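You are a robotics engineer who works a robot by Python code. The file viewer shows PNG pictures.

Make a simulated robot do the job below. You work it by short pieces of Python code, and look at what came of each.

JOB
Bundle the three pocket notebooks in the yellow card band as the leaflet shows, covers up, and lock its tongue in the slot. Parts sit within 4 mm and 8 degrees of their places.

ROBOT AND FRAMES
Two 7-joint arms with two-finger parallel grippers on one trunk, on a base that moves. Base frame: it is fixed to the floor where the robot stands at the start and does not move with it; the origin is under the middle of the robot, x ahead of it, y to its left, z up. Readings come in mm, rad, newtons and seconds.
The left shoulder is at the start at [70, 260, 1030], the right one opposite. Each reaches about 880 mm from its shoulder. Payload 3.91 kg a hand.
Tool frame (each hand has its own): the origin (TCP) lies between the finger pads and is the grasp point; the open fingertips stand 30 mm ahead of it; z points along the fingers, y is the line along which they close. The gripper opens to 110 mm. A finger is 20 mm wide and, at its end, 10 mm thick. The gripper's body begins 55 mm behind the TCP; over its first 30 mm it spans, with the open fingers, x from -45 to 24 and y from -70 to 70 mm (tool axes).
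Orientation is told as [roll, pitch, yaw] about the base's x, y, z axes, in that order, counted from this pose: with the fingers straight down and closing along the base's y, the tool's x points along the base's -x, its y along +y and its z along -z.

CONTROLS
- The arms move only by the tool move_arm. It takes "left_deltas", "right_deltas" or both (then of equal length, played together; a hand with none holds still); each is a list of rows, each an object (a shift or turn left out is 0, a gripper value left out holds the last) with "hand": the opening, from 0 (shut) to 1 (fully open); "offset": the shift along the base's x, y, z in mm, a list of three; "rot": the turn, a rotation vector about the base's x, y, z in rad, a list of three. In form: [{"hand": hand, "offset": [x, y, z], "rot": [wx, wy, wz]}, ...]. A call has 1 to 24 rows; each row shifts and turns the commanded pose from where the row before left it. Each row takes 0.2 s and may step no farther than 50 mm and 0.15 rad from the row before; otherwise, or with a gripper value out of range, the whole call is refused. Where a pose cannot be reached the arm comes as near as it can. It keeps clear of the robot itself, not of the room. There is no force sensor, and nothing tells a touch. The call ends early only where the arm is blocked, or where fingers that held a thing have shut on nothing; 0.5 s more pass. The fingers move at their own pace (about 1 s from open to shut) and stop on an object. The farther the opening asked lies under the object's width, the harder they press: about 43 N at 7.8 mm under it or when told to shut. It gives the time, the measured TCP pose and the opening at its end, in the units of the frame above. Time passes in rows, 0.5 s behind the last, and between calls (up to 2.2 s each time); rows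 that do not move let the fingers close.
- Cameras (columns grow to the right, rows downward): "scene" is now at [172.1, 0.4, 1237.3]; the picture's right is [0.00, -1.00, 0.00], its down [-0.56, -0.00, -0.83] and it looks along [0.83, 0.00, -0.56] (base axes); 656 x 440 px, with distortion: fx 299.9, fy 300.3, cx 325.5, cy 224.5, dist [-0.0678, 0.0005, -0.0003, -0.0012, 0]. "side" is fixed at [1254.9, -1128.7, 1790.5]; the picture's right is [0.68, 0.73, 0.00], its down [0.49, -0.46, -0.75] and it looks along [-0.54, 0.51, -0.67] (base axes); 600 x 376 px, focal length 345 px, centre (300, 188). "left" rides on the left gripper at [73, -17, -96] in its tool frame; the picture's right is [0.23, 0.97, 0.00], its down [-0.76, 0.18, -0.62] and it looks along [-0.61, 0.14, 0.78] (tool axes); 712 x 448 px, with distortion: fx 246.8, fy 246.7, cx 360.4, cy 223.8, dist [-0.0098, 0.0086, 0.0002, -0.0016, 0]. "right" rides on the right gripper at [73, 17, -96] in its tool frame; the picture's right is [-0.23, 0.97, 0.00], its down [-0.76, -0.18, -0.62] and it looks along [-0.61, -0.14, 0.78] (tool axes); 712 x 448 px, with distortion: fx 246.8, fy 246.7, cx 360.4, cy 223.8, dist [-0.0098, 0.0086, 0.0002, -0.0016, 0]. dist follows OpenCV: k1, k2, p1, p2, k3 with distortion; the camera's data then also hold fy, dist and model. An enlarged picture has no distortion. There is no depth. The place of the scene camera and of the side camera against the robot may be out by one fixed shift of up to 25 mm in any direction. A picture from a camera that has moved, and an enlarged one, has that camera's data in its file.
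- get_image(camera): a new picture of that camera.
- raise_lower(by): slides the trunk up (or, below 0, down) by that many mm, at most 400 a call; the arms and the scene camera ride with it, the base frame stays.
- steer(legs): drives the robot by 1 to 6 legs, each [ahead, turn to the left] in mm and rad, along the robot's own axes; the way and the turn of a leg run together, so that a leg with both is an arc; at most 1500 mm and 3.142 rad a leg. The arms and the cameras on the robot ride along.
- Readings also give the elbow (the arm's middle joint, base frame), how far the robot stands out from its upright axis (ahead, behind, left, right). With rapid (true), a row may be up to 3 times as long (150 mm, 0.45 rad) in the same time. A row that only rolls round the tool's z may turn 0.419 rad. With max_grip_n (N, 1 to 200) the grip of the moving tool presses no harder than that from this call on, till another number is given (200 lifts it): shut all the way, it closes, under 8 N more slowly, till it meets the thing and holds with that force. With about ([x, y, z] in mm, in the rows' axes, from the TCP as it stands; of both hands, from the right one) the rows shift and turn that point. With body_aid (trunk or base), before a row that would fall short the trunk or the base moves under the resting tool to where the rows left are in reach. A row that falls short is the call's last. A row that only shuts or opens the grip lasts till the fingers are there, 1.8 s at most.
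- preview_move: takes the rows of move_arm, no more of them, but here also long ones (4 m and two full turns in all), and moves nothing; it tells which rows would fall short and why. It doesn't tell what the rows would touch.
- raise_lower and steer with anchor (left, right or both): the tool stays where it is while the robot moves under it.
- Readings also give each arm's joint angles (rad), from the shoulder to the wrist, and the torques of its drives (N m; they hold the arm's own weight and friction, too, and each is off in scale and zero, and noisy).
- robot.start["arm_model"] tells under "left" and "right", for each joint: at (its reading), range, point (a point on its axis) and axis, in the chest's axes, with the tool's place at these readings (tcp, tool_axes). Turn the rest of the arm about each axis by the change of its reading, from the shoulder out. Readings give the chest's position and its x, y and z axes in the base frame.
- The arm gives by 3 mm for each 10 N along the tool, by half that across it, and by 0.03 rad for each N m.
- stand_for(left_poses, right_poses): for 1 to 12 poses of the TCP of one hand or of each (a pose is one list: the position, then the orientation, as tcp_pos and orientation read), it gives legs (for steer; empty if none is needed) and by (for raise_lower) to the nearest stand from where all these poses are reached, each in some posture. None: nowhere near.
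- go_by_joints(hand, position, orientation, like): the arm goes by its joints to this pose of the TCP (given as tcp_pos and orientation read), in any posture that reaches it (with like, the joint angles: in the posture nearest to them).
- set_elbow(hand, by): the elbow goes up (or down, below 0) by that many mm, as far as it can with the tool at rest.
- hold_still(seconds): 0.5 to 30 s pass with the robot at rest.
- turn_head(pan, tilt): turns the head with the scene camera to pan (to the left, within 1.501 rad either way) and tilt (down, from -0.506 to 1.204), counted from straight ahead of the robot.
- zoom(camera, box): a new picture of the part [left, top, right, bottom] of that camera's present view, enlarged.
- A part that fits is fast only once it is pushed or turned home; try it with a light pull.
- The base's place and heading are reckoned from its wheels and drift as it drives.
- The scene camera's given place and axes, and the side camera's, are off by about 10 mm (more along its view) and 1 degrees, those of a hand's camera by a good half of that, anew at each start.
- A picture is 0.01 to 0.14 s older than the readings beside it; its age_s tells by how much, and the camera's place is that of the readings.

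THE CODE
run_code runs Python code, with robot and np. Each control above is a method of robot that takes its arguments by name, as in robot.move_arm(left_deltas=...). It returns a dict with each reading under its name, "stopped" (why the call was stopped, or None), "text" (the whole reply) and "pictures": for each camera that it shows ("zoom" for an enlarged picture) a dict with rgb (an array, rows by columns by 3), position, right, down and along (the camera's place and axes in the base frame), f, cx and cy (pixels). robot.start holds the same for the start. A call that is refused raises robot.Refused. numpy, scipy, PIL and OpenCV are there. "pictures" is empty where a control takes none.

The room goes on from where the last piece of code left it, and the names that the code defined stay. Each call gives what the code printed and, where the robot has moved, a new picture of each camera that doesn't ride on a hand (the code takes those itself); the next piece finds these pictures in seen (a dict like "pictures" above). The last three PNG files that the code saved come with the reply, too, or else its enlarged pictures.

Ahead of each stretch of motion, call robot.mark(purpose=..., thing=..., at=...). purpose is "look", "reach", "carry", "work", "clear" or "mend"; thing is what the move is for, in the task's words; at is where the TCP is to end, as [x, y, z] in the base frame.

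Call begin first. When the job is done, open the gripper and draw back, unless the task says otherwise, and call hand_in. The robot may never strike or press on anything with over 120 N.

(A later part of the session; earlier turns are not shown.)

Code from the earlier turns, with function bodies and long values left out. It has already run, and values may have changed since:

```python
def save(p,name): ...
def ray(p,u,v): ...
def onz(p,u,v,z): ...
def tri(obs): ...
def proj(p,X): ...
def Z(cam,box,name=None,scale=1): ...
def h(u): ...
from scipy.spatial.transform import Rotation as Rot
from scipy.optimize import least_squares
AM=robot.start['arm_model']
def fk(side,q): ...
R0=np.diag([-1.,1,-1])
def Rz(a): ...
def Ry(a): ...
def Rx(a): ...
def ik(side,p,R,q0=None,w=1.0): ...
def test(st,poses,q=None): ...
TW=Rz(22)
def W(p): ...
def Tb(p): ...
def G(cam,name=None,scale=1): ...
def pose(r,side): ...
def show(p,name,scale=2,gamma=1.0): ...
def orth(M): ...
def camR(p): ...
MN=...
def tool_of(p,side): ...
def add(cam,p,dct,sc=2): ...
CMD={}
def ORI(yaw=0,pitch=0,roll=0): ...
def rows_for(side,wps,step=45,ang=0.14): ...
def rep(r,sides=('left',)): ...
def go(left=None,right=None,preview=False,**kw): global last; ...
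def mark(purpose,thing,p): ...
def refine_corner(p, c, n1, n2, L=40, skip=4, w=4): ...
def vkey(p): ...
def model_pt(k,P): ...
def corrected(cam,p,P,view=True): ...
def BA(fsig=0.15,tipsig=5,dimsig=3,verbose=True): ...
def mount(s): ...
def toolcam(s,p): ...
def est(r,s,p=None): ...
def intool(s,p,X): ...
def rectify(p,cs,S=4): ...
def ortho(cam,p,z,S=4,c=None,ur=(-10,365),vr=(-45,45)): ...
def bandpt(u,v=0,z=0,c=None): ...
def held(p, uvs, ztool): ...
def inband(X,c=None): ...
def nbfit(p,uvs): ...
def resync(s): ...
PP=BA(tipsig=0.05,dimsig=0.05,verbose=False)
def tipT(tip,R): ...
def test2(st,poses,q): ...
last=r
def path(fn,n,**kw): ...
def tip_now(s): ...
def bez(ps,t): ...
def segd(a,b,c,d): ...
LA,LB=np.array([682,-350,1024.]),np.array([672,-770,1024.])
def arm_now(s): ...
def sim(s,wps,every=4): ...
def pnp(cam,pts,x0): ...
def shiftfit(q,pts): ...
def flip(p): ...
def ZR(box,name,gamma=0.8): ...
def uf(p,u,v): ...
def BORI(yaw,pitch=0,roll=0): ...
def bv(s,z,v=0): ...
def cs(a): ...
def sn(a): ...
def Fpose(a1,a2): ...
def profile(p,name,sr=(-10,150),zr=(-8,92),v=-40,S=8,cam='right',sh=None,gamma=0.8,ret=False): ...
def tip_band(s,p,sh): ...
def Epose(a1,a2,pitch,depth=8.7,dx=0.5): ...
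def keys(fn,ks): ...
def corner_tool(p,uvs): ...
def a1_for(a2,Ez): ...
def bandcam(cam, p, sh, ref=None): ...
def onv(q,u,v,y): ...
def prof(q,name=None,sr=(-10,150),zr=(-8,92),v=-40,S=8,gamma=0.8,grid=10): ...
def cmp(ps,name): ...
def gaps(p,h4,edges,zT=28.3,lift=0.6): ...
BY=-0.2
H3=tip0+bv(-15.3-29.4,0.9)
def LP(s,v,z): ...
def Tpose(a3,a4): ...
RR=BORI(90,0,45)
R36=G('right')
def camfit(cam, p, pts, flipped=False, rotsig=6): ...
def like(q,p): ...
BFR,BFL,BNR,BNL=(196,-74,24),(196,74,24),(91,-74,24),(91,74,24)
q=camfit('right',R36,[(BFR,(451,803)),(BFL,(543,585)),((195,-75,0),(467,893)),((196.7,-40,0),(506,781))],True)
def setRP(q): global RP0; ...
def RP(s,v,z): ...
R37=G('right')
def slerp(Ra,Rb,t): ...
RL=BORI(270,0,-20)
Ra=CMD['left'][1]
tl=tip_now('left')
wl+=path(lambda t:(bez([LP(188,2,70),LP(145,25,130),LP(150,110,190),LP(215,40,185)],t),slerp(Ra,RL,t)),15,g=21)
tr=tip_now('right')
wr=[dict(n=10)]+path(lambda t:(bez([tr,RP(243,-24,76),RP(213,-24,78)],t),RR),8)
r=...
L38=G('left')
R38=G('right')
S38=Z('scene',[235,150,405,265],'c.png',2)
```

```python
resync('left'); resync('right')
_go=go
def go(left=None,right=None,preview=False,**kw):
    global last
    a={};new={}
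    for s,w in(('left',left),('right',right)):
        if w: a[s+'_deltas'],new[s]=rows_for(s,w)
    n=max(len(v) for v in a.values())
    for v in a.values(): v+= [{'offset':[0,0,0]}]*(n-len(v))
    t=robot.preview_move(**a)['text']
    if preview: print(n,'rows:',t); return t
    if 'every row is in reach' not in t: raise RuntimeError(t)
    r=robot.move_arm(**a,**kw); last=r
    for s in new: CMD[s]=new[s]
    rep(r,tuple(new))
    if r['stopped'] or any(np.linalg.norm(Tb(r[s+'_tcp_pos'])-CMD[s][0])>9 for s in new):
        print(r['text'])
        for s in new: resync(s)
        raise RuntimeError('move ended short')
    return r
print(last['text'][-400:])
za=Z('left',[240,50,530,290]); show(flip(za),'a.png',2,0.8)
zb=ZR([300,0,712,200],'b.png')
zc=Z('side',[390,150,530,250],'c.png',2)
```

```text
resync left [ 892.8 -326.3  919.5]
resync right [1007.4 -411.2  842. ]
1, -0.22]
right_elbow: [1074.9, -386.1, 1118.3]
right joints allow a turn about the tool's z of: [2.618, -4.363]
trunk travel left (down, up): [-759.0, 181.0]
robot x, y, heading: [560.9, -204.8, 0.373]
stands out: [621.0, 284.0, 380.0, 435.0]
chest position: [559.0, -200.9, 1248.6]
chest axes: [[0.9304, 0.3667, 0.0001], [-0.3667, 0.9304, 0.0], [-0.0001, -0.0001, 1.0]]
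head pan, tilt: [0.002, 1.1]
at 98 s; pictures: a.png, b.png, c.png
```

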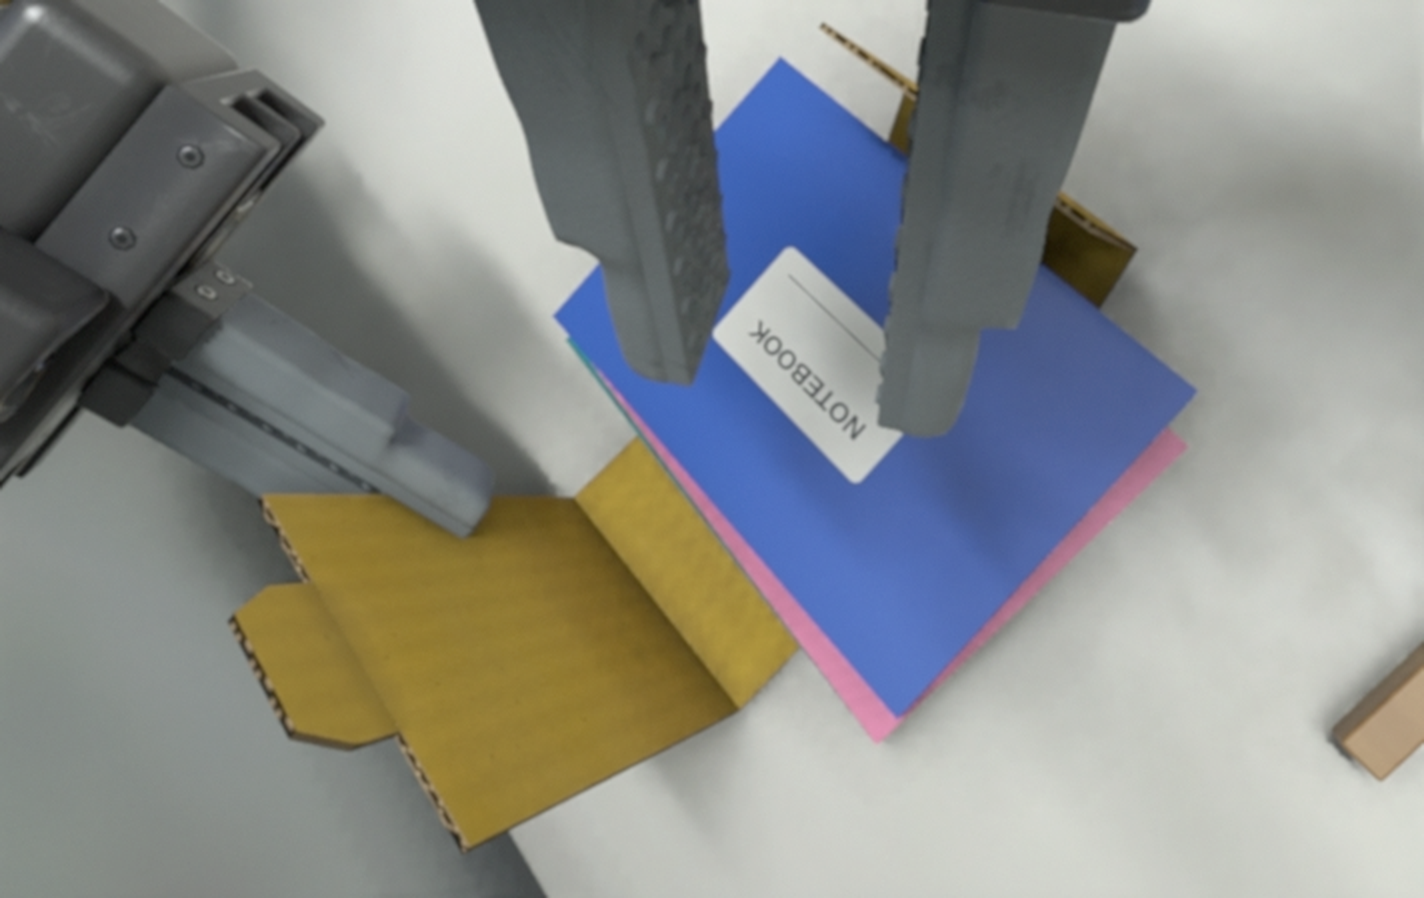

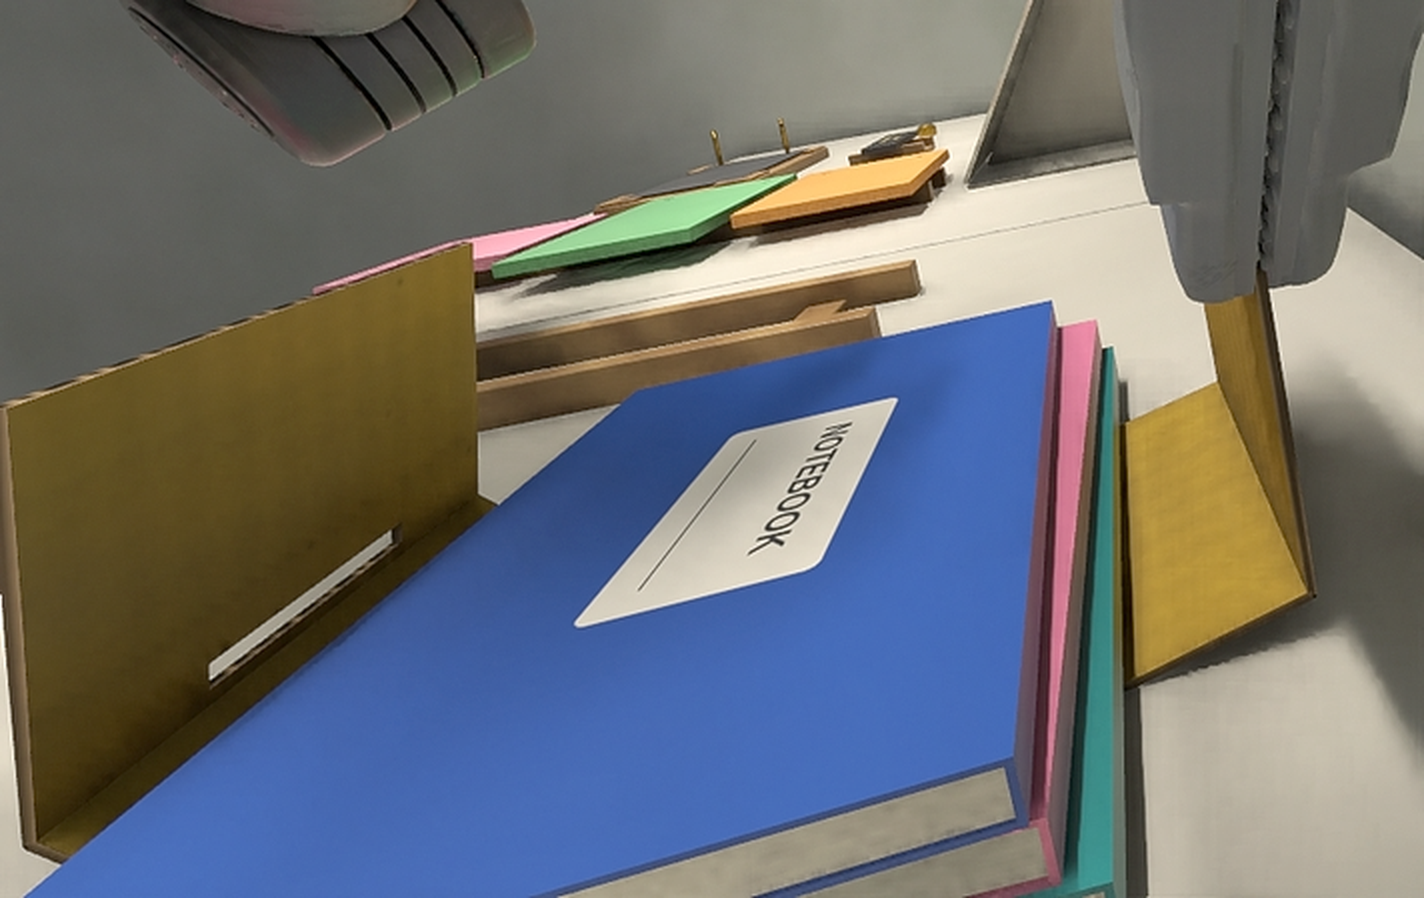

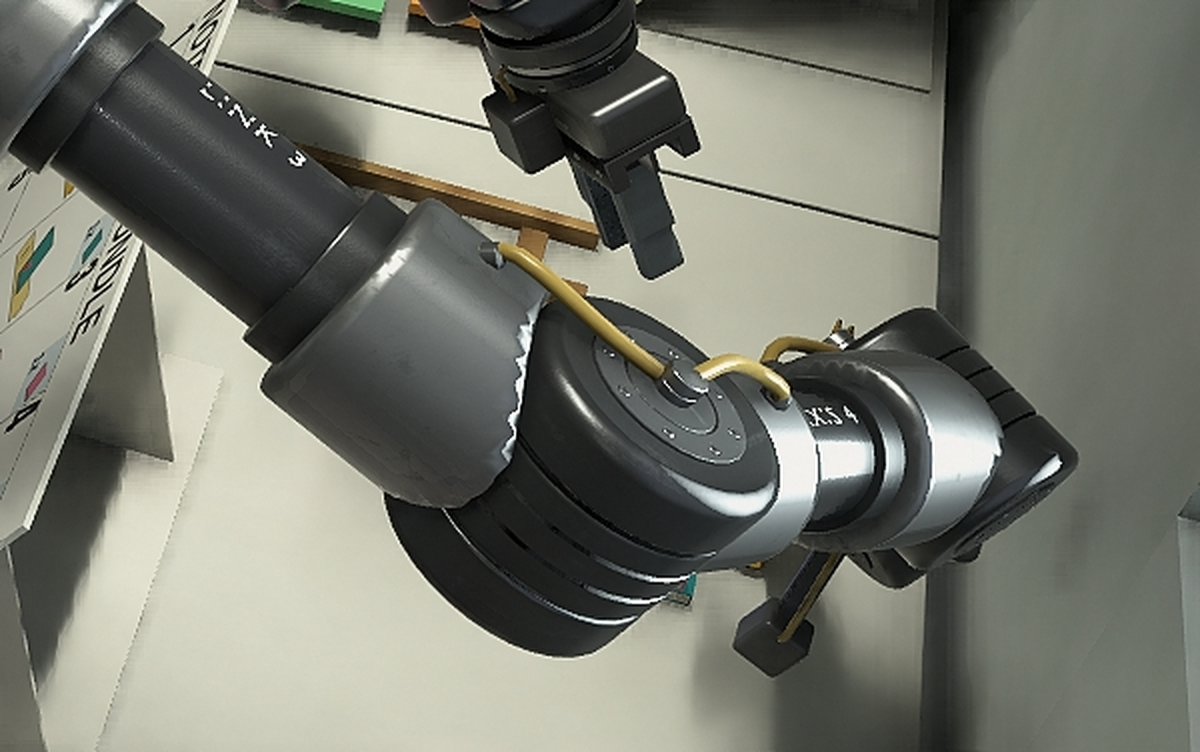

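```python
ZB=761.6
ST={'x':990.,'y':-360.,'yaw':0.,'a1':57.,'a2':49.,'a3':20.,'a4':70.,'a5':0.,'ts':0.,'tv':0.,'ty':0.,'ps':0.,'pv':0.,'py':0.,'bs':0.,'bv':0.,'by':0.}
def chain(S):
    h2=np.array([82.4,-0.9]); h3=np.array([196.7,-0.9]); a2=S['a2']; aF=a2+S['a1']; a3=S['a3']; aT=a3+S['a4']; aG=aT+S['a5']
    dl=lambda a:np.array([-cs(a),sn(a)]); dr=lambda a:np.array([cs(a),sn(a)])
    h1=h2+27.2*dl(a2); h4=h3+29.4*dr(a3); h5=h4+109.2*dr(aT)
    return {'h2':(h2,dl(90+a2/2)),'h3':(h3,dr(90+a3/2)),'h1':(h1,dl(90+(a2+aF)/2)),'F':(h1+55.3*dl(aF),dl(90+aF)),'so':(h1+3*dl(aF),dl(90+aF)),'si':(h1+7*dl(aF),dl(90+aF)),
            'h4':(h4,dr(90+(a3+aT)/2)),'h5':(h5,dr(90+aT)),'G':(h5+20*dr(aG),dr(90+aG)),'Gm':(h5+10*dr(aG),dr(90+aG))}
HW={'G':11.5,'Gm':17,'so':18.4,'si':18.4}
def mpt(k,S):
    # 'b:FR:1' notebook corner (1 top,0 bottom); 'h4:L:i' band point (i inner, o outer, m mid)
    a,b,c=k.split(':')
    if a in 'tpb':
        z=8*('tpb'.index(a)+float(c)); return np.array([142.5+S[a+'s'],S[a+'v'],z])+Rz(S[a+'y'])@np.array([52.5*(1 if b[0]=='F' else -1),74*(1 if b[1]=='L' else -1),0])
    p,n=chain(S)[a]; p=p+n*{'i':.9,'o':-.9,'m':0}[c]
    return np.array([p[0],HW.get(a,39.9)*(1 if b=='L' else -1),p[1]])
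def cam_band(cam,p,S,x):
    q=corrected(cam,p,PP,view=False); Rr=Rz(S['yaw']); c=np.array([150,0,30.]); Rq=Rot.from_rotvec(np.array(x[3:])/1000).as_matrix()
    t=Rr.T@(q['position']-[S['x'],S['y'],ZB])+[196.7,0,0]
    q['position']=c+Rq@(t-c)+x[:3]
    for k in('right','down','along'): q[k]=Rq@Rr.T@q[k]
    if cam in MN:
        t,R=mount(cam); Rt=np.stack([q['right'],q['down'],q['along']],1)@R.T; q['tip']=q['position']+Rt@(np.array([0,0,30])-t); q['Rt']=Rt
    return q
def fit(views,free=None):
    ks=free or list(ST); n=len(ks); s0=np.array([ST[k] for k in ks])
    def f(x):
        S=dict(ST); S.update(zip(ks,x[:n])); res=[(x[:n]-s0)/30]
        for i,(cam,p,fl,pts) in enumerate(views):
            v=x[n+6*i:n+6*i+6]; q=cam_band(cam,p,S,v)
            uv=np.array([[h(a) for a in (uf(p,*u) if fl else u)] for u in pts.values()])
            res+=[(proj(q,[mpt(k,S) for k in pts])-uv).ravel()/0.7, v/([1.2,1.2,1.2,5,5,5] if cam in MN else [4,4,4,6,6,6])]
        return np.concatenate(res)
    s=least_squares(f,np.r_[s0,np.zeros(6*len(views))],loss='soft_l1',f_scale=2); ST.update(zip(ks,s.x[:n])); sd=np.sqrt(np.diag(np.linalg.inv(s.jac.T@s.jac)))
    print(' '.join('%s=%.1f(%.1f)'%(k,ST[k],e) for k,e in zip(ks,sd))); out=[]
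    for i,(cam,p,fl,pts) in enumerate(views):
        q=cam_band(cam,p,ST,s.x[n+6*i:n+6*i+6]); out.append(q)
        e=proj(q,[mpt(k,ST) for k in pts])-np.array([[h(a) for a in (uf(p,*u) if fl else u)] for u in pts.values()])
        print(cam,s.x[n+6*i:n+6*i+6].round(1),'tip',q['tip'].round(1) if 'tip' in q else '','rms %.1f'%np.sqrt((e**2).mean()),[(k,x.round(1)) for k,x in zip(pts,e) if np.abs(x).max()>2])
    return out
qs=fit([('left',za,True,{'b:NR:1':(780,57),'b:NL:1':(1198,392),'b:FL:1':(898,717),'b:FR:1':(553,316),'p:NL:1':(1188,447),'p:FL:1':(879,743),'t:FR:1':(566,341),'h4:R:i':(575,497),'h4:L:i':(740,708),'h5:R:m':(262,495),'h5:L:m':(465,850),'G:R:m':(230,620),'G:L:m':(290,736),'F:R:m':(822,25),'h1:L:m':(1135,248)}),
('right',zb,True,{'b:FR:1':(1012,756),'b:FL:1':(1051,301),'b:NL:1':(635,391),'p:FR:1':(1046,817),'p:FL:1':(1096,320),'t:FL:1':(1114,346),'t:FR:1':(1111,880),'h3:R:i':(1135,678),'h4:R:m':(1312,595),'h4:L:i':(1217,383),'F:L:i':(472,243),'F:R:i':(9,407),'h1:R:m':(31,846)}),
('scene',S38,False,{'b:FR:1':(848,327),'b:NR:1':(861,634),'b:NL:1':(354,638),'p:NL:1':(337,617),'F:L:m':(446,583),'F:R:m':(742,579),'h1:L:o':(464,705),'h1:R:o':(740,701)})])
# self-motion of the left arm
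C=TW.T@orth(np.array(last['chest axes']).T); c=Tb(last['chest position'])
def selfmotion(s,p,R,q,zs):
    rg=np.array(AM[s]['range']); q=np.array(q)
    for z in zs:
        def f(x):
            t,Rq,pts=fk(s,x); return np.r_[C@t+c-p,300*Rot.from_matrix(C@Rq@R.T).as_rotvec(),0.1*((C@pts[3]+c)[2]-z),0.3*(x-q)]
        q=least_squares(f,q).x; pts=fk(s,q)[2]@C.T+c
        print(z,q.round(2),pts[3].round(),pts[4].round(),'leaf %.0f'%min(segd(pts[3],pts[4],LA,LB),segd(pts[4],pts[5],LA,LB)))
selfmotion('left',*CMD['left'],last['left_joint angles'],range(920,1320,40))
```

```text
x=980.7(0.9) y=-358.6(0.9) yaw=0.1(0.2) a1=56.2(0.6) a2=46.1(0.6) a3=11.2(0.5) a4=78.3(0.5) a5=0.5(0.9) ts=2.5(0.3) tv=-0.1(0.3) ty=-3.2(0.2) ps=-2.0(0.2) pv=1.7(0.2) py=-3.8(0.1) bs=-8.4(0.2) bv=-1.8(0.2) by=-0.4(0.1)
left [-0.2  0.3  0.9  1.8  1.7  0.2] tip [125.8  33.  133.5] rms 0.7 [('h5:R:m', array([-0.1, -2.2]))]
right [ 0.2 -0.4  1.1  1.1  1.7 -0.6] tip [225.4 -32.7  60. ] rms 0.5 []
scene [ 0.2  0.3  1.4 -0.6  1.5  0.7] tip  rms 0.3 []
920 [ 0.46  0.19 -0.95  2.16  0.07 -2.01 -1.63] [699. -90. 920.] [ 776. -279. 1036.] leaf 117
960 [ 0.66  0.28 -1.26  2.16  0.46 -2.02 -1.7 ] [750. -61. 960.] [ 773. -282. 1033.] leaf 113
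1000 [ 0.83  0.31 -1.51  2.15  0.77 -2.04 -1.75] [ 790.  -54. 1000.] [ 772. -285. 1031.] leaf 111
1040 [ 0.99  0.29 -1.74  2.14  1.04 -2.06 -1.79] [ 823.  -59. 1040.] [ 771. -287. 1029.] leaf 109
1080 [ 1.13  0.24 -1.96  2.13  1.3  -2.09 -1.82] [ 850.  -75. 1080.] [ 772. -290. 1027.] leaf 108
1120 [ 1.27  0.17 -2.16  2.12  1.55 -2.12 -1.85] [ 871. -101. 1120.] [ 773. -292. 1025.] leaf 108
1160 [ 1.39  0.06 -2.37  2.1   1.81 -2.17 -1.86] [ 884. -138. 1160.] [ 775. -293. 1023.] leaf 109
1200 [ 1.51 -0.09 -2.59  2.08  2.1  -2.22 -1.86] [ 888. -190. 1200.] [ 779. -295. 1021.] leaf 111
1240 [ 1.63 -0.38 -2.95  2.05  2.54 -2.31 -1.79] [ 864. -286. 1240.] [ 787. -295. 1019.] leaf 117
1280 [ 1.65 -0.52 -3.12  2.05  2.73 -2.35 -1.75] [ 842. -329. 1245.] [ 790. -294. 1019.] leaf 120
at 98 s; pictures: none, as the robot has not moved
```

```python
def sync_frame():
    global H3,BY
    H3=np.array([ST['x'],ST['y'],ZB-0.9]); BY=ST['yaw']
sync_frame(); setRP(qs[1])
def toband(X): return Rz(BY).T@(np.array(X)-H3)+[196.7,0,-0.9]
q0=np.array(last['left_joint angles'])
for tipb,R in[((134,75,110),BORI(270)),((120,110,150),BORI(260))]:
    q1,e=ik('left',C.T@(tipT(LP(*tipb),R)-c),C.T@R,[1.5,0.15,-1.9,1.8,-1.15,-0.2,1.5]); print('target',q1.round(2),e)
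    for t in np.linspace(0,1,9):
        p,Rq,pts=fk('left',q0+(q1-q0)*t); p=C@p+c; Rq=C@Rq; pts=pts@C.T+c
        print('%.2f tip'%t,toband(p+30*Rq[:,2]).round(),'z',Rq[:,2].round(2),'cam',toband(p+Rq@[80,-17,-100]).round(),'elb',pts[3].round(),'leaf %.0f'%min(segd(pts[3],pts[4],LA,LB),segd(pts[4],pts[5],LA,LB)))
```

```text
target [ 1.59  0.27 -1.9   1.81 -1.25 -0.06  1.53] 0.0007875612447257922
0.00 tip [124.  34. 132.] z [ 0.5   0.05 -0.86] cam [105.  87. 275.] elb [691. -96. 915.] leaf 117
0.12 tip [167. -27. 171.] z [ 0.7  -0.11 -0.7 ] cam [115.  53. 291.] elb [734. -94. 942.] leaf 123
0.25 tip [180. -88. 198.] z [ 0.76 -0.31 -0.57] cam [123.  20. 290.] elb [774. -91. 974.] leaf 131
0.38 tip [ 171. -137.  203.] z [ 0.7  -0.5  -0.51] cam [131.  -8. 275.] elb [ 808.  -88. 1012.] leaf 132
0.50 tip [ 152. -160.  184.] z [ 0.56 -0.61 -0.56] cam [136. -21. 248.] elb [ 836.  -85. 1053.] leaf 139
0.62 tip [ 135. -147.  150.] z [ 0.4  -0.61 -0.68] cam [137.  -9. 217.] elb [ 859.  -80. 1098.] leaf 155
0.75 tip [127. -98. 116.] z [ 0.25 -0.49 -0.84] cam [135.  31. 198.] elb [ 875.  -76. 1146.] leaf 179
0.88 tip [129. -20.  99.] z [ 0.12 -0.27 -0.96] cam [129.  93. 203.] elb [ 885.  -70. 1195.] leaf 212
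1.00 tip [134.  75. 110.] z [ 0.  0. -1.] cam [117. 155. 240.] elb [ 888.  -65. 1245.] leaf 254
target [ 1.68  0.38 -1.9   1.97 -1.27 -0.01  1.41] 0.0015383002134210918
0.00 tip [124.  34. 132.] z [ 0.5   0.05 -0.86] cam [105.  87. 275.] elb [691. -96. 915.] leaf 117
0.12 tip [169. -24. 180.] z [ 0.72 -0.12 -0.69] cam [116.  56. 300.] elb [738. -89. 945.] leaf 126
0.25 tip [183. -83. 215.] z [ 0.78 -0.33 -0.53] cam [125.  26. 306.] elb [779. -82. 981.] leaf 134
0.38 tip [ 171. -128.  226.] z [ 0.71 -0.53 -0.47] cam [133.   2. 298.] elb [ 814.  -74. 1024.] leaf 137
0.50 tip [ 150. -146.  211.] z [ 0.56 -0.65 -0.52] cam [139.  -8. 277.] elb [ 843.  -65. 1070.] leaf 144
0.62 tip [ 131. -128.  179.] z [ 0.39 -0.64 -0.66] cam [142.   7. 251.] elb [ 863.  -56. 1120.] leaf 160
0.75 tip [122. -73. 148.] z [ 0.24 -0.51 -0.83] cam [141.  53. 234.] elb [ 876.  -47. 1173.] leaf 186
0.88 tip [121.  11. 135.] z [ 0.12 -0.28 -0.95] cam [135. 121. 241.] elb [ 881.  -37. 1226.] leaf 222
1.00 tip [120. 110. 150.] z [ 0.  0. -1.] cam [117. 192. 280.] elb [ 877.  -27. 1279.] leaf 267
at 98 s; pictures: none, as the robot has not moved
```

```python
Rt=BORI(270); pt=tipT(LP(134,64,85),Rt)
q1,e=ik('left',C.T@(pt-c),C.T@Rt,[1.5,0.2,-1.9,1.8,-1.15,-0.2,1.5]); print(q1.round(2))
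rg=np.array(AM['left']['range'])
def tipq(q):
    p,Rq,pts=fk('left',q); Rq=C@Rq; return toband(C@p+c+30*Rq[:,2]),Rq,pts@C.T+c
ta,tb_=tipq(q0)[0],tipq(q1)[0]
def f(qm):
    res=[]
    for a,b in((q0,qm),(qm,q1)):
        for t in np.linspace(0.1,1,7):
            tp=tipq(a+(b-a)*t)[0]; res+=[max(0,25-tp[1])*3,max(0,tp[0]-175)*3,max(0,(100 if a is q0 else 80)-tp[2])*3]+list(0.15*(tp-(ta+tb_)/2))
    return np.r_[res,20*(qm-(q0+q1)/2)]
qm=least_squares(f,(q0+q1)/2,bounds=(rg[:,0]+.1,rg[:,1]-.1)).x; print(qm.round(2))
for a,b in((q0,qm),(qm,q1)):
    for t in np.linspace(0,1,6):
        tp,Rq,pts=tipq(a+(b-a)*t); print('%.1f'%t,tp.round(),Rq[:,2].round(2),'cam',(tp+Rq@[80,-17,-130]).round(),pts[3].round(),'leaf %.0f'%min(segd(pts[3],pts[4],LA,LB),segd(pts[4],pts[5],LA,LB)))
```

```text
[ 1.54  0.24 -1.92  1.75 -1.23 -0.1   1.51]
[ 0.99  0.74 -1.38  2.36 -0.93 -1.09 -0.05]
0.0 [124.  34. 132.] [ 0.5   0.05 -0.86] cam [105.  87. 275.] [691. -96. 915.] leaf 117
0.2 [160.  31. 165.] [ 0.71 -0.02 -0.71] cam [108.  94. 295.] [722. -56. 941.] leaf 124
0.4 [176.  25. 186.] [ 0.8  -0.14 -0.58] cam [109. 104. 300.] [747. -16. 973.] leaf 122
0.6 [173.  27. 190.] [ 0.81 -0.27 -0.53] cam [111. 122. 293.] [ 764.   23. 1010.] leaf 132
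0.8 [159.  46. 176.] [ 0.75 -0.35 -0.57] cam [111. 150. 278.] [ 772.   60. 1050.] leaf 155
1.0 [137.  88. 153.] [ 0.65 -0.36 -0.67] cam [106. 193. 260.] [ 771.   95. 1090.] leaf 190
0.0 [137.  88. 153.] [ 0.65 -0.36 -0.67] cam [106. 193. 260.] [ 771.   95. 1090.] leaf 190
0.2 [132.  54. 123.] [ 0.5  -0.4  -0.77] cam [120. 169. 224.] [ 805.   63. 1106.] leaf 185
0.4 [125.  36.  99.] [ 0.34 -0.38 -0.86] cam [125. 153. 198.] [ 835.   30. 1128.] leaf 189
0.6 [122.  33.  82.] [ 0.21 -0.29 -0.93] cam [124. 146. 187.] [ 859.   -5. 1156.] leaf 201
0.8 [125.  44.  77.] [ 0.09 -0.16 -0.98] cam [120. 145. 192.] [ 878.  -41. 1189.] leaf 221
1.0 [134.  64.  85.] [ 0. -0. -1.] cam [117. 144. 215.] [ 889.  -78. 1225.] leaf 246
at 98 s; pictures: none, as the robot has not moved
```

```python
def byjoints(s,q):
    global last
    p,Rq,_=fk(s,q); p=C@p+c; Rq=orth(C@Rq)
    r=robot.go_by_joints(hand=s,position=W(p).tolist(),orientation=Rot.from_matrix(TW@Rq@R0.T).as_euler('xyz').tolist(),like=[float(a) for a in q])
    last=r; CMD[s]=[p,Rq]; rep(r,(s,))
    if r['stopped'] or np.abs(np.array(r[s+'_joint angles'])-q).max()>0.35:
        print(r['text']); raise RuntimeError('posture differs')
mark('mend','pocket notebooks',pt)
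byjoints('left',qm); byjoints('left',q1)
L39=G('left'); show(flip(L39),'a.png',2,0.8); est(last,'left',L39)
R39=G('right'); show(flip(R39),'b.png',2,0.8)
```

```text
left cmd [ 901.2 -259.7  934.2] read [ 902.  -259.1  936. ] roterr [ 0.001 -0.001 -0.001] w 22.0 q [0.998, 0.749, -1.388, 2.361, -0.915, -1.089, -0.056] tq [13.69, 2.63, 5.32, 3.49, 1.09, -0.46, -0.04] elb [ 772.   96. 1092.]
stopped: None chest [ 443.2 -396.7 1248.7] t 100.4
left cmd [ 918.  -294.7  876.6] read [ 919.5 -295.2  876.9] roterr [0.002 0.002 0.003] w 22.0 q [1.538, 0.239, -1.923, 1.754, -1.222, -0.094, 1.515] tq [19.4, 0.13, 6.23, 1.1, -0.05, -0.22, 0.02] elb [ 888.  -75. 1224.]
stopped: None chest [ 443.1 -397.  1248.7] t 102.8
 fk [ 917.9 -295.9  876.7] [0.    0.001 0.001]
 cam [ 918.7 -294.1  876.5] [-0.    -0.001  0.001]
at 103 s; pictures: scene, side, a.png, b.png
```

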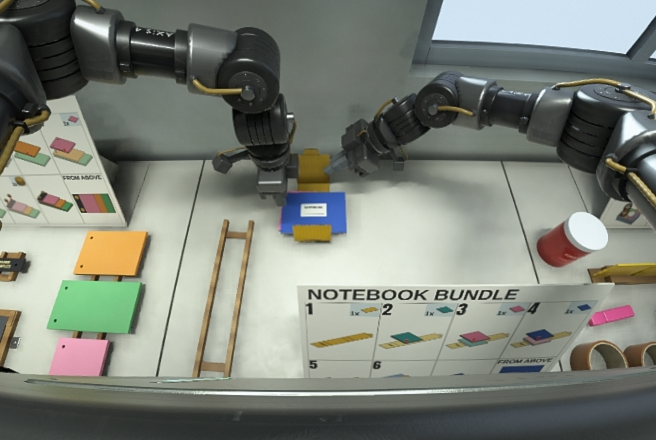

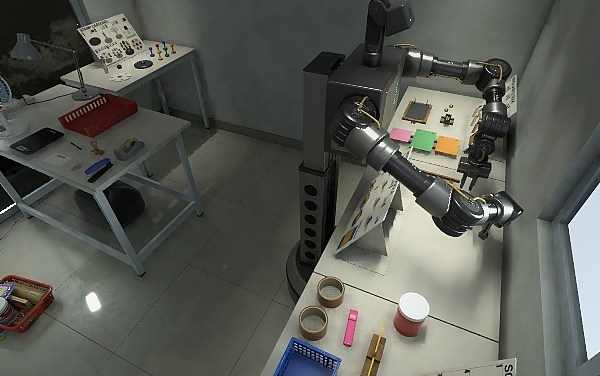

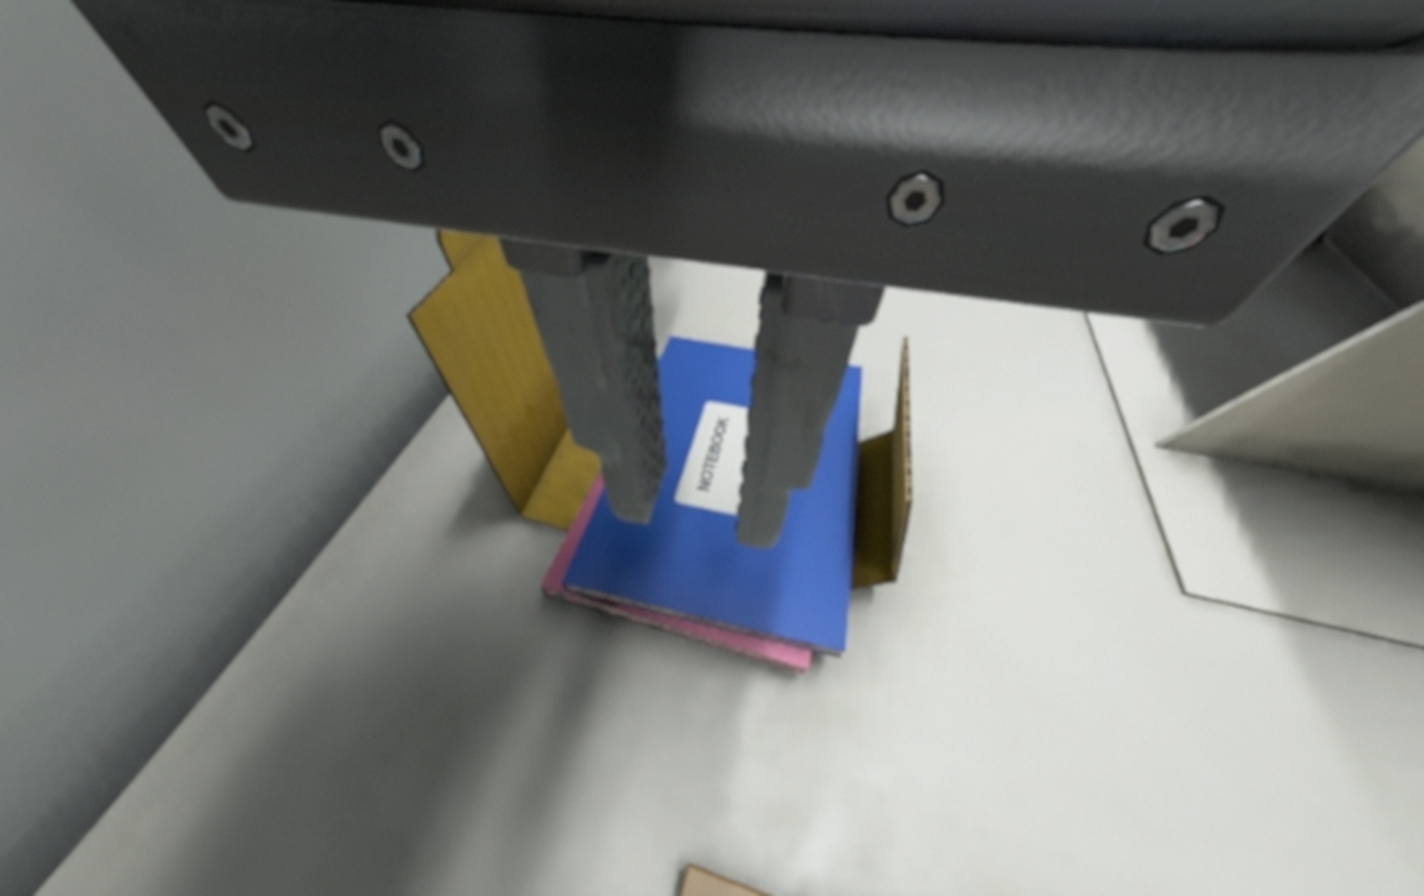

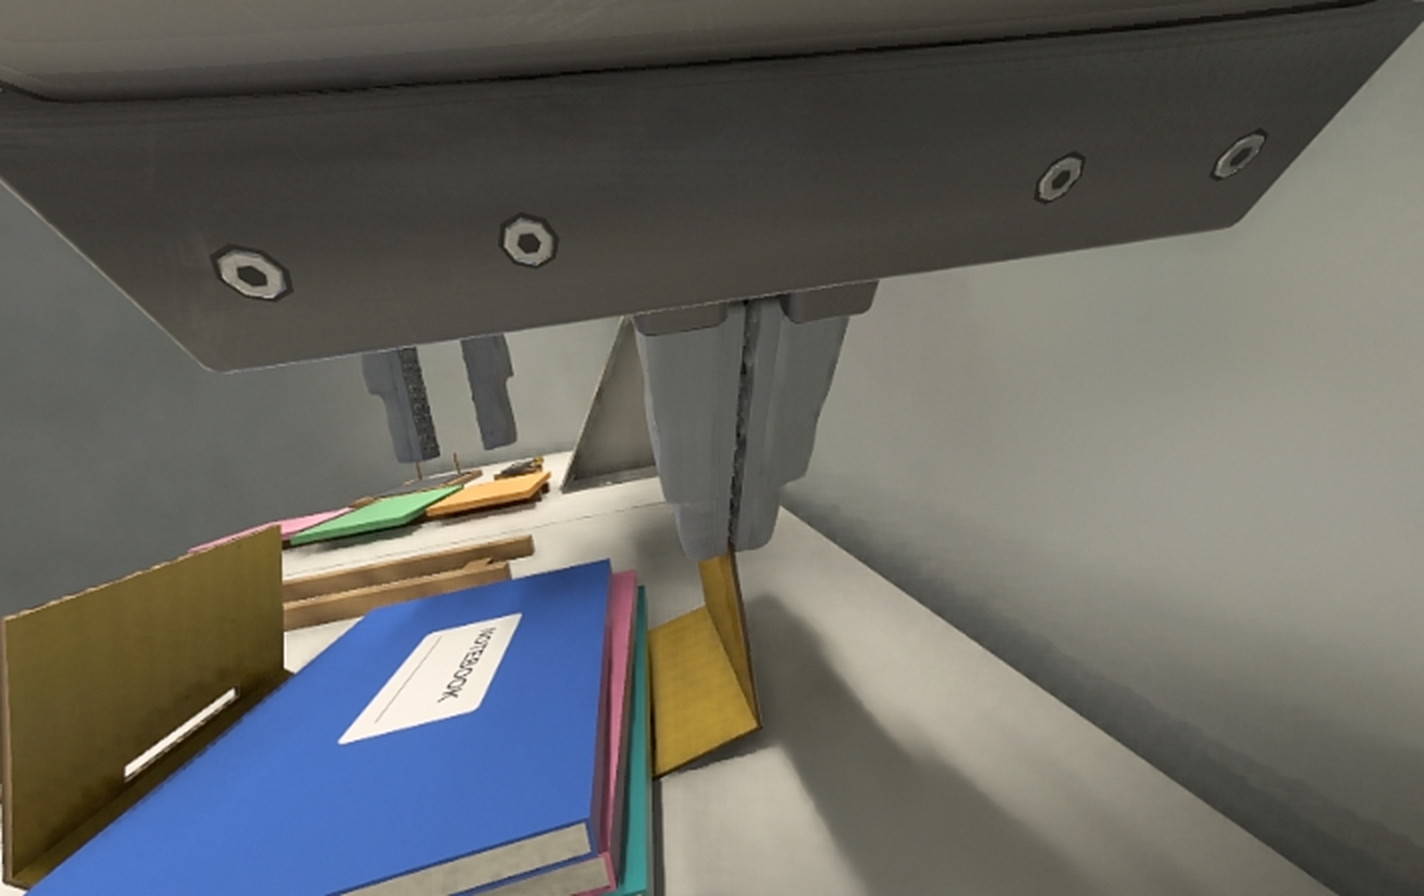

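```python
def LW(s,v,z,R=None,**kw):
    R=CMD['left'][1] if R is None else R
    return dict(p=tipT(LP(s,v,z),R),R=R,**kw)
def RW(s,v,z,R=None,**kw):
    R=CMD['right'][1] if R is None else R
    return dict(p=tipT(RP(s,v,z),R),R=R,**kw)
R=BORI(269.6)
wl=[LW(134.3,60,45,R,g=110,n=4),LW(134.3,59,31,R,n=2)]
mark('mend','blue pocket notebook',wl[-1]['p'])
r=go(left=wl)
L40=G('left'); za=Z('left',[180,30,560,330]); show(flip(za),'a.png',2,0.8)
zb=ZR([300,0,712,200],'b.png')
S40=Z('scene',[235,150,405,265],'c.png',2)
```

```text
left cmd [ 918.3 -299.7  822.6] read [ 917.9 -300.7  822.1] roterr [0.003 0.003 0.   ] w 109.6 q [1.433, 0.206, -1.965, 1.641, -1.162, -0.161, 1.431] tq [19.57, -0.06, 5.81, 1.79, 0.09, -0.24, 0.03] elb [ 889.  -90. 1184.]
stopped: None chest [ 443.3 -397.1 1248.7] t 104.4
at 104 s; pictures: scene, side, a.png, b.png, c.png
```

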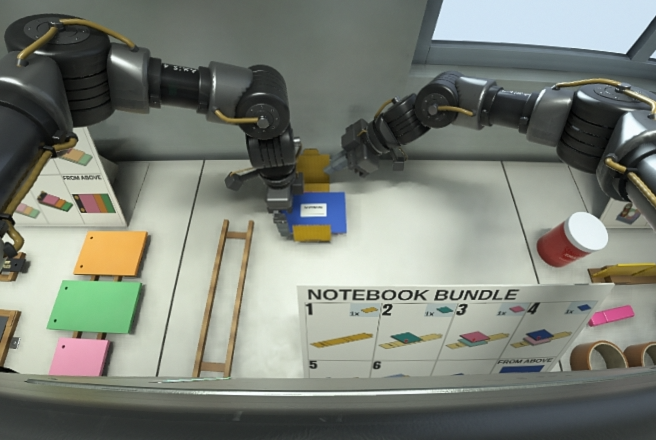

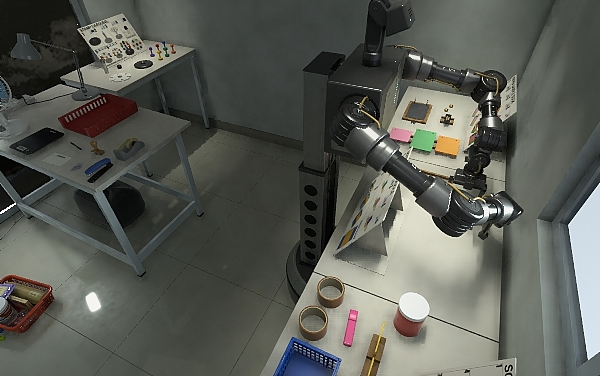

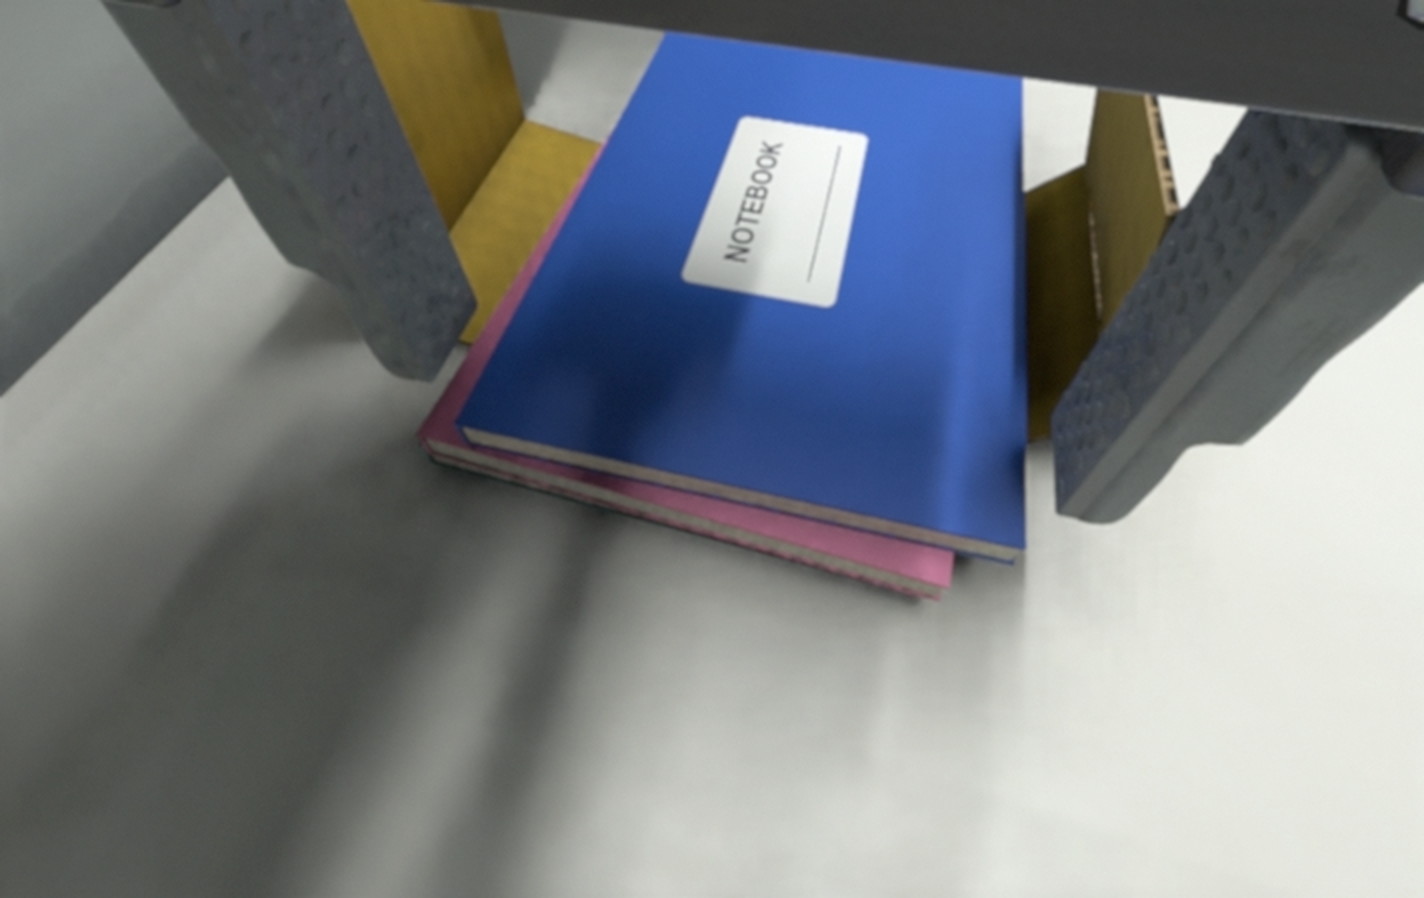

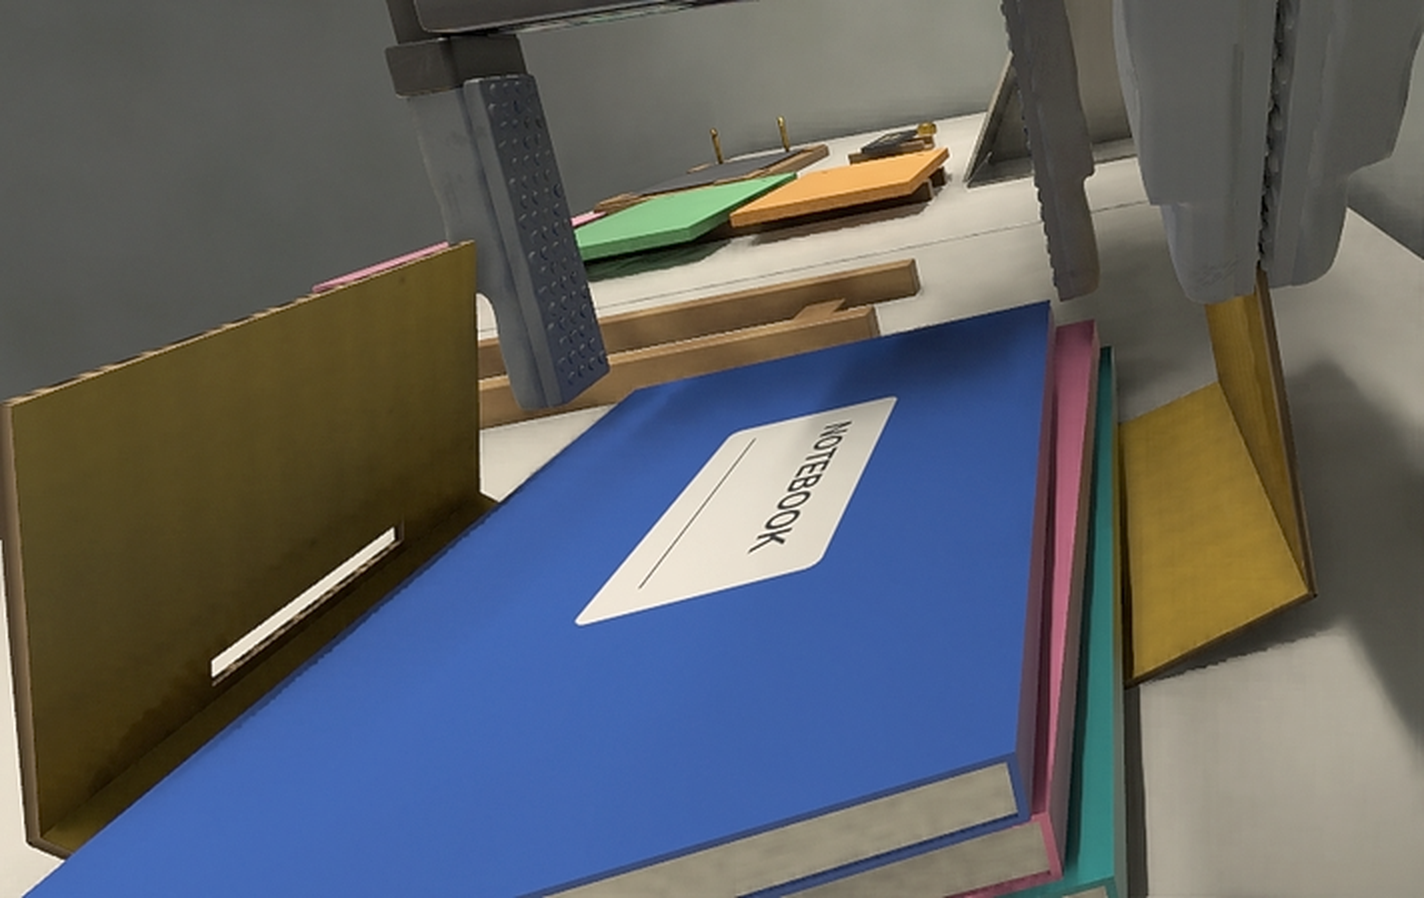

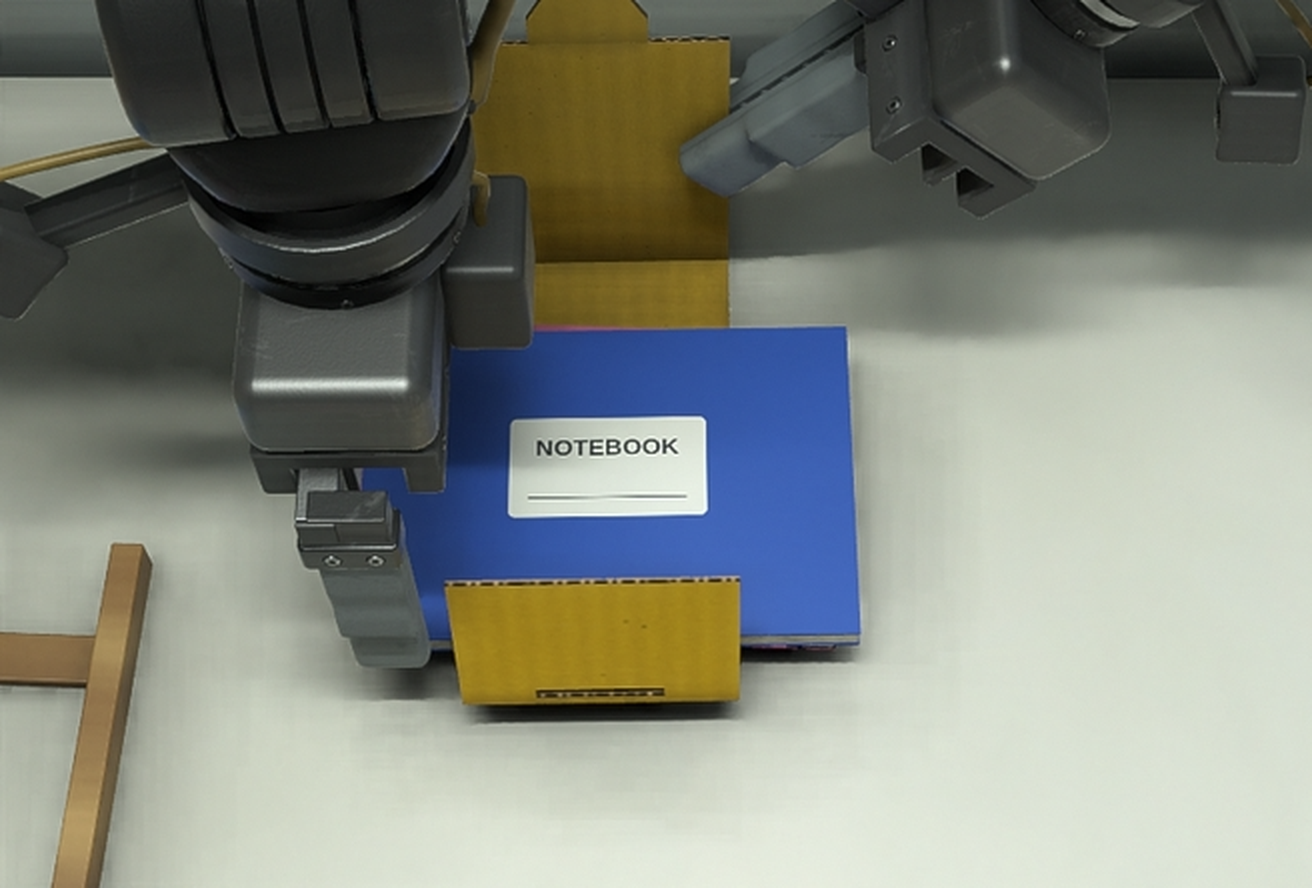

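```python
qs=fit([('left',za,True,{'b:NL:1':(1026,547),'b:FL:1':(455,423),'p:NL:1':(950,586),'p:FL:1':(417,434),'h4:R:i':(527,120),'h1:R:i':(1086,166),'F:L:m':(1172,213),'b:NL:0':(1014,563),'p:NL:0':(940,601)}),
('right',zb,True,{'b:FR:1':(1015,751),'b:FL:1':(1049,300),'b:NL:1':(634,391),'p:FR:1':(1048,812),'p:FL:1':(1093,320),'t:FL:1':(1112,346),'t:FR:1':(1112,876),'h3:R:i':(1135,678),'h4:R:m':(1312,595),'h4:L:i':(1217,383),'F:L:i':(475,241),'F:R:i':(12,404),'h1:R:m':(34,843)}),
('scene',S40,False,{'b:FR:1':(846,327),'b:NR:1':(860,634),'F:L:m':(445,583),'F:R:m':(740,579),'h1:L:o':(462,705),'h1:R:o':(739,701),'h4:R:i':(728,259),'h5:R:m':(730,38)})],free=[k for k in ST if k!='a5'])
sync_frame(); setRP(qs[1])
def setLP(q):
    global LP0
    LP0=tip_now('left')-bv(q['tip'][0],q['tip'][2],q['tip'][1])
    print('left rot err deg',np.degrees(Rot.from_matrix(Rz(BY)@q['Rt']@CMD['left'][1].T).as_rotvec()).round(2))
def LP(s,v,z): return LP0+bv(s,z,v)
setLP(qs[0])
def gp(n,d=60): return np.array([142.5+ST[n+'s'],ST[n+'v'],0])+Rz(ST[n+'y'])@np.array([0,d,0])
print(gp('b'),gp('p'),gp('t'))
b=gp('b'); p_=gp('p'); assert np.linalg.norm(b[:2]-qs[0]['tip'][:2])<4
Rb=BORI(270+ST['by']); Rp=BORI(270+ST['py']-0.3)
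mark('mend','blue pocket notebook',LW(p_[0],p_[1],18)['p'])
r=go(left=[LW(b[0],b[1],27,Rb,n=1),LW(b[0],b[1],17.8,Rb,n=2),dict(g=92,n=1)],max_grip_n=25)
assert 103<r['left_gripper_width']<106
r=go(left=[LW(p_[0],p_[1],18.4,Rp,n=5)])
za=Z('left',[180,30,560,330]); show(flip(za),'a.png',2,0.8)
zb=ZR([300,0,712,200],'b.png')
S41=Z('scene',[235,150,405,265],'c.png',2)
```

```text
x=980.6(0.9) y=-358.1(0.9) yaw=-0.0(0.2) a1=56.5(0.6) a2=45.9(0.6) a3=11.2(0.5) a4=78.5(0.6) ts=2.1(0.3) tv=-0.0(0.3) ty=-2.8(0.2) ps=-2.4(0.2) pv=1.7(0.2) py=-3.3(0.1) bs=-8.7(0.2) bv=-1.8(0.2) by=0.1(0.1)
left [-0.1  0.2  2.6 -4.  -1.2  1.9] tip [134.8  59.5  31.8] rms 0.4 []
right [ 0.1 -0.2  1.1  3.2  0.1 -1.9] tip [225.3 -32.5  59.9] rms 0.5 []
scene [ 0.1  0.4  0.6 -2.3  1.8  0.1] tip  rms 0.2 []
left rot err deg [0.04 0.12 0.18]
[133.764  58.25    0.   ] [143.595  61.632   0.   ] [147.506  59.905   0.   ]
left cmd [ 917.3 -300.9  808.6] read [ 918.1 -302.5  809.2] roterr [0.004 0.002 0.005] w 104.4 q [1.405, 0.199, -1.972, 1.609, -1.145, -0.176, 1.419] tq [19.11, -0.83, 5.98, 1.68, 0.05, -0.22, 0.1] elb [ 884.  -91. 1174.]
stopped: None chest [ 443.1 -397.1 1248.7] t 106.0
left cmd [ 927.1 -297.5  809.2] read [ 928.  -297.5  808.2] roterr [ 0.003 -0.003  0.003] w 104.4 q [1.415, 0.201, -1.983, 1.583, -1.133, -0.161, 1.326] tq [19.75, -1.17, 6.12, 1.16, -0.05, -0.17, 0.08] elb [ 887.  -97. 1178.]
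stopped: None chest [ 443.3 -397.  1248.7] t 107.3
at 107 s; pictures: scene, side, a.png, b.png, c.png
```

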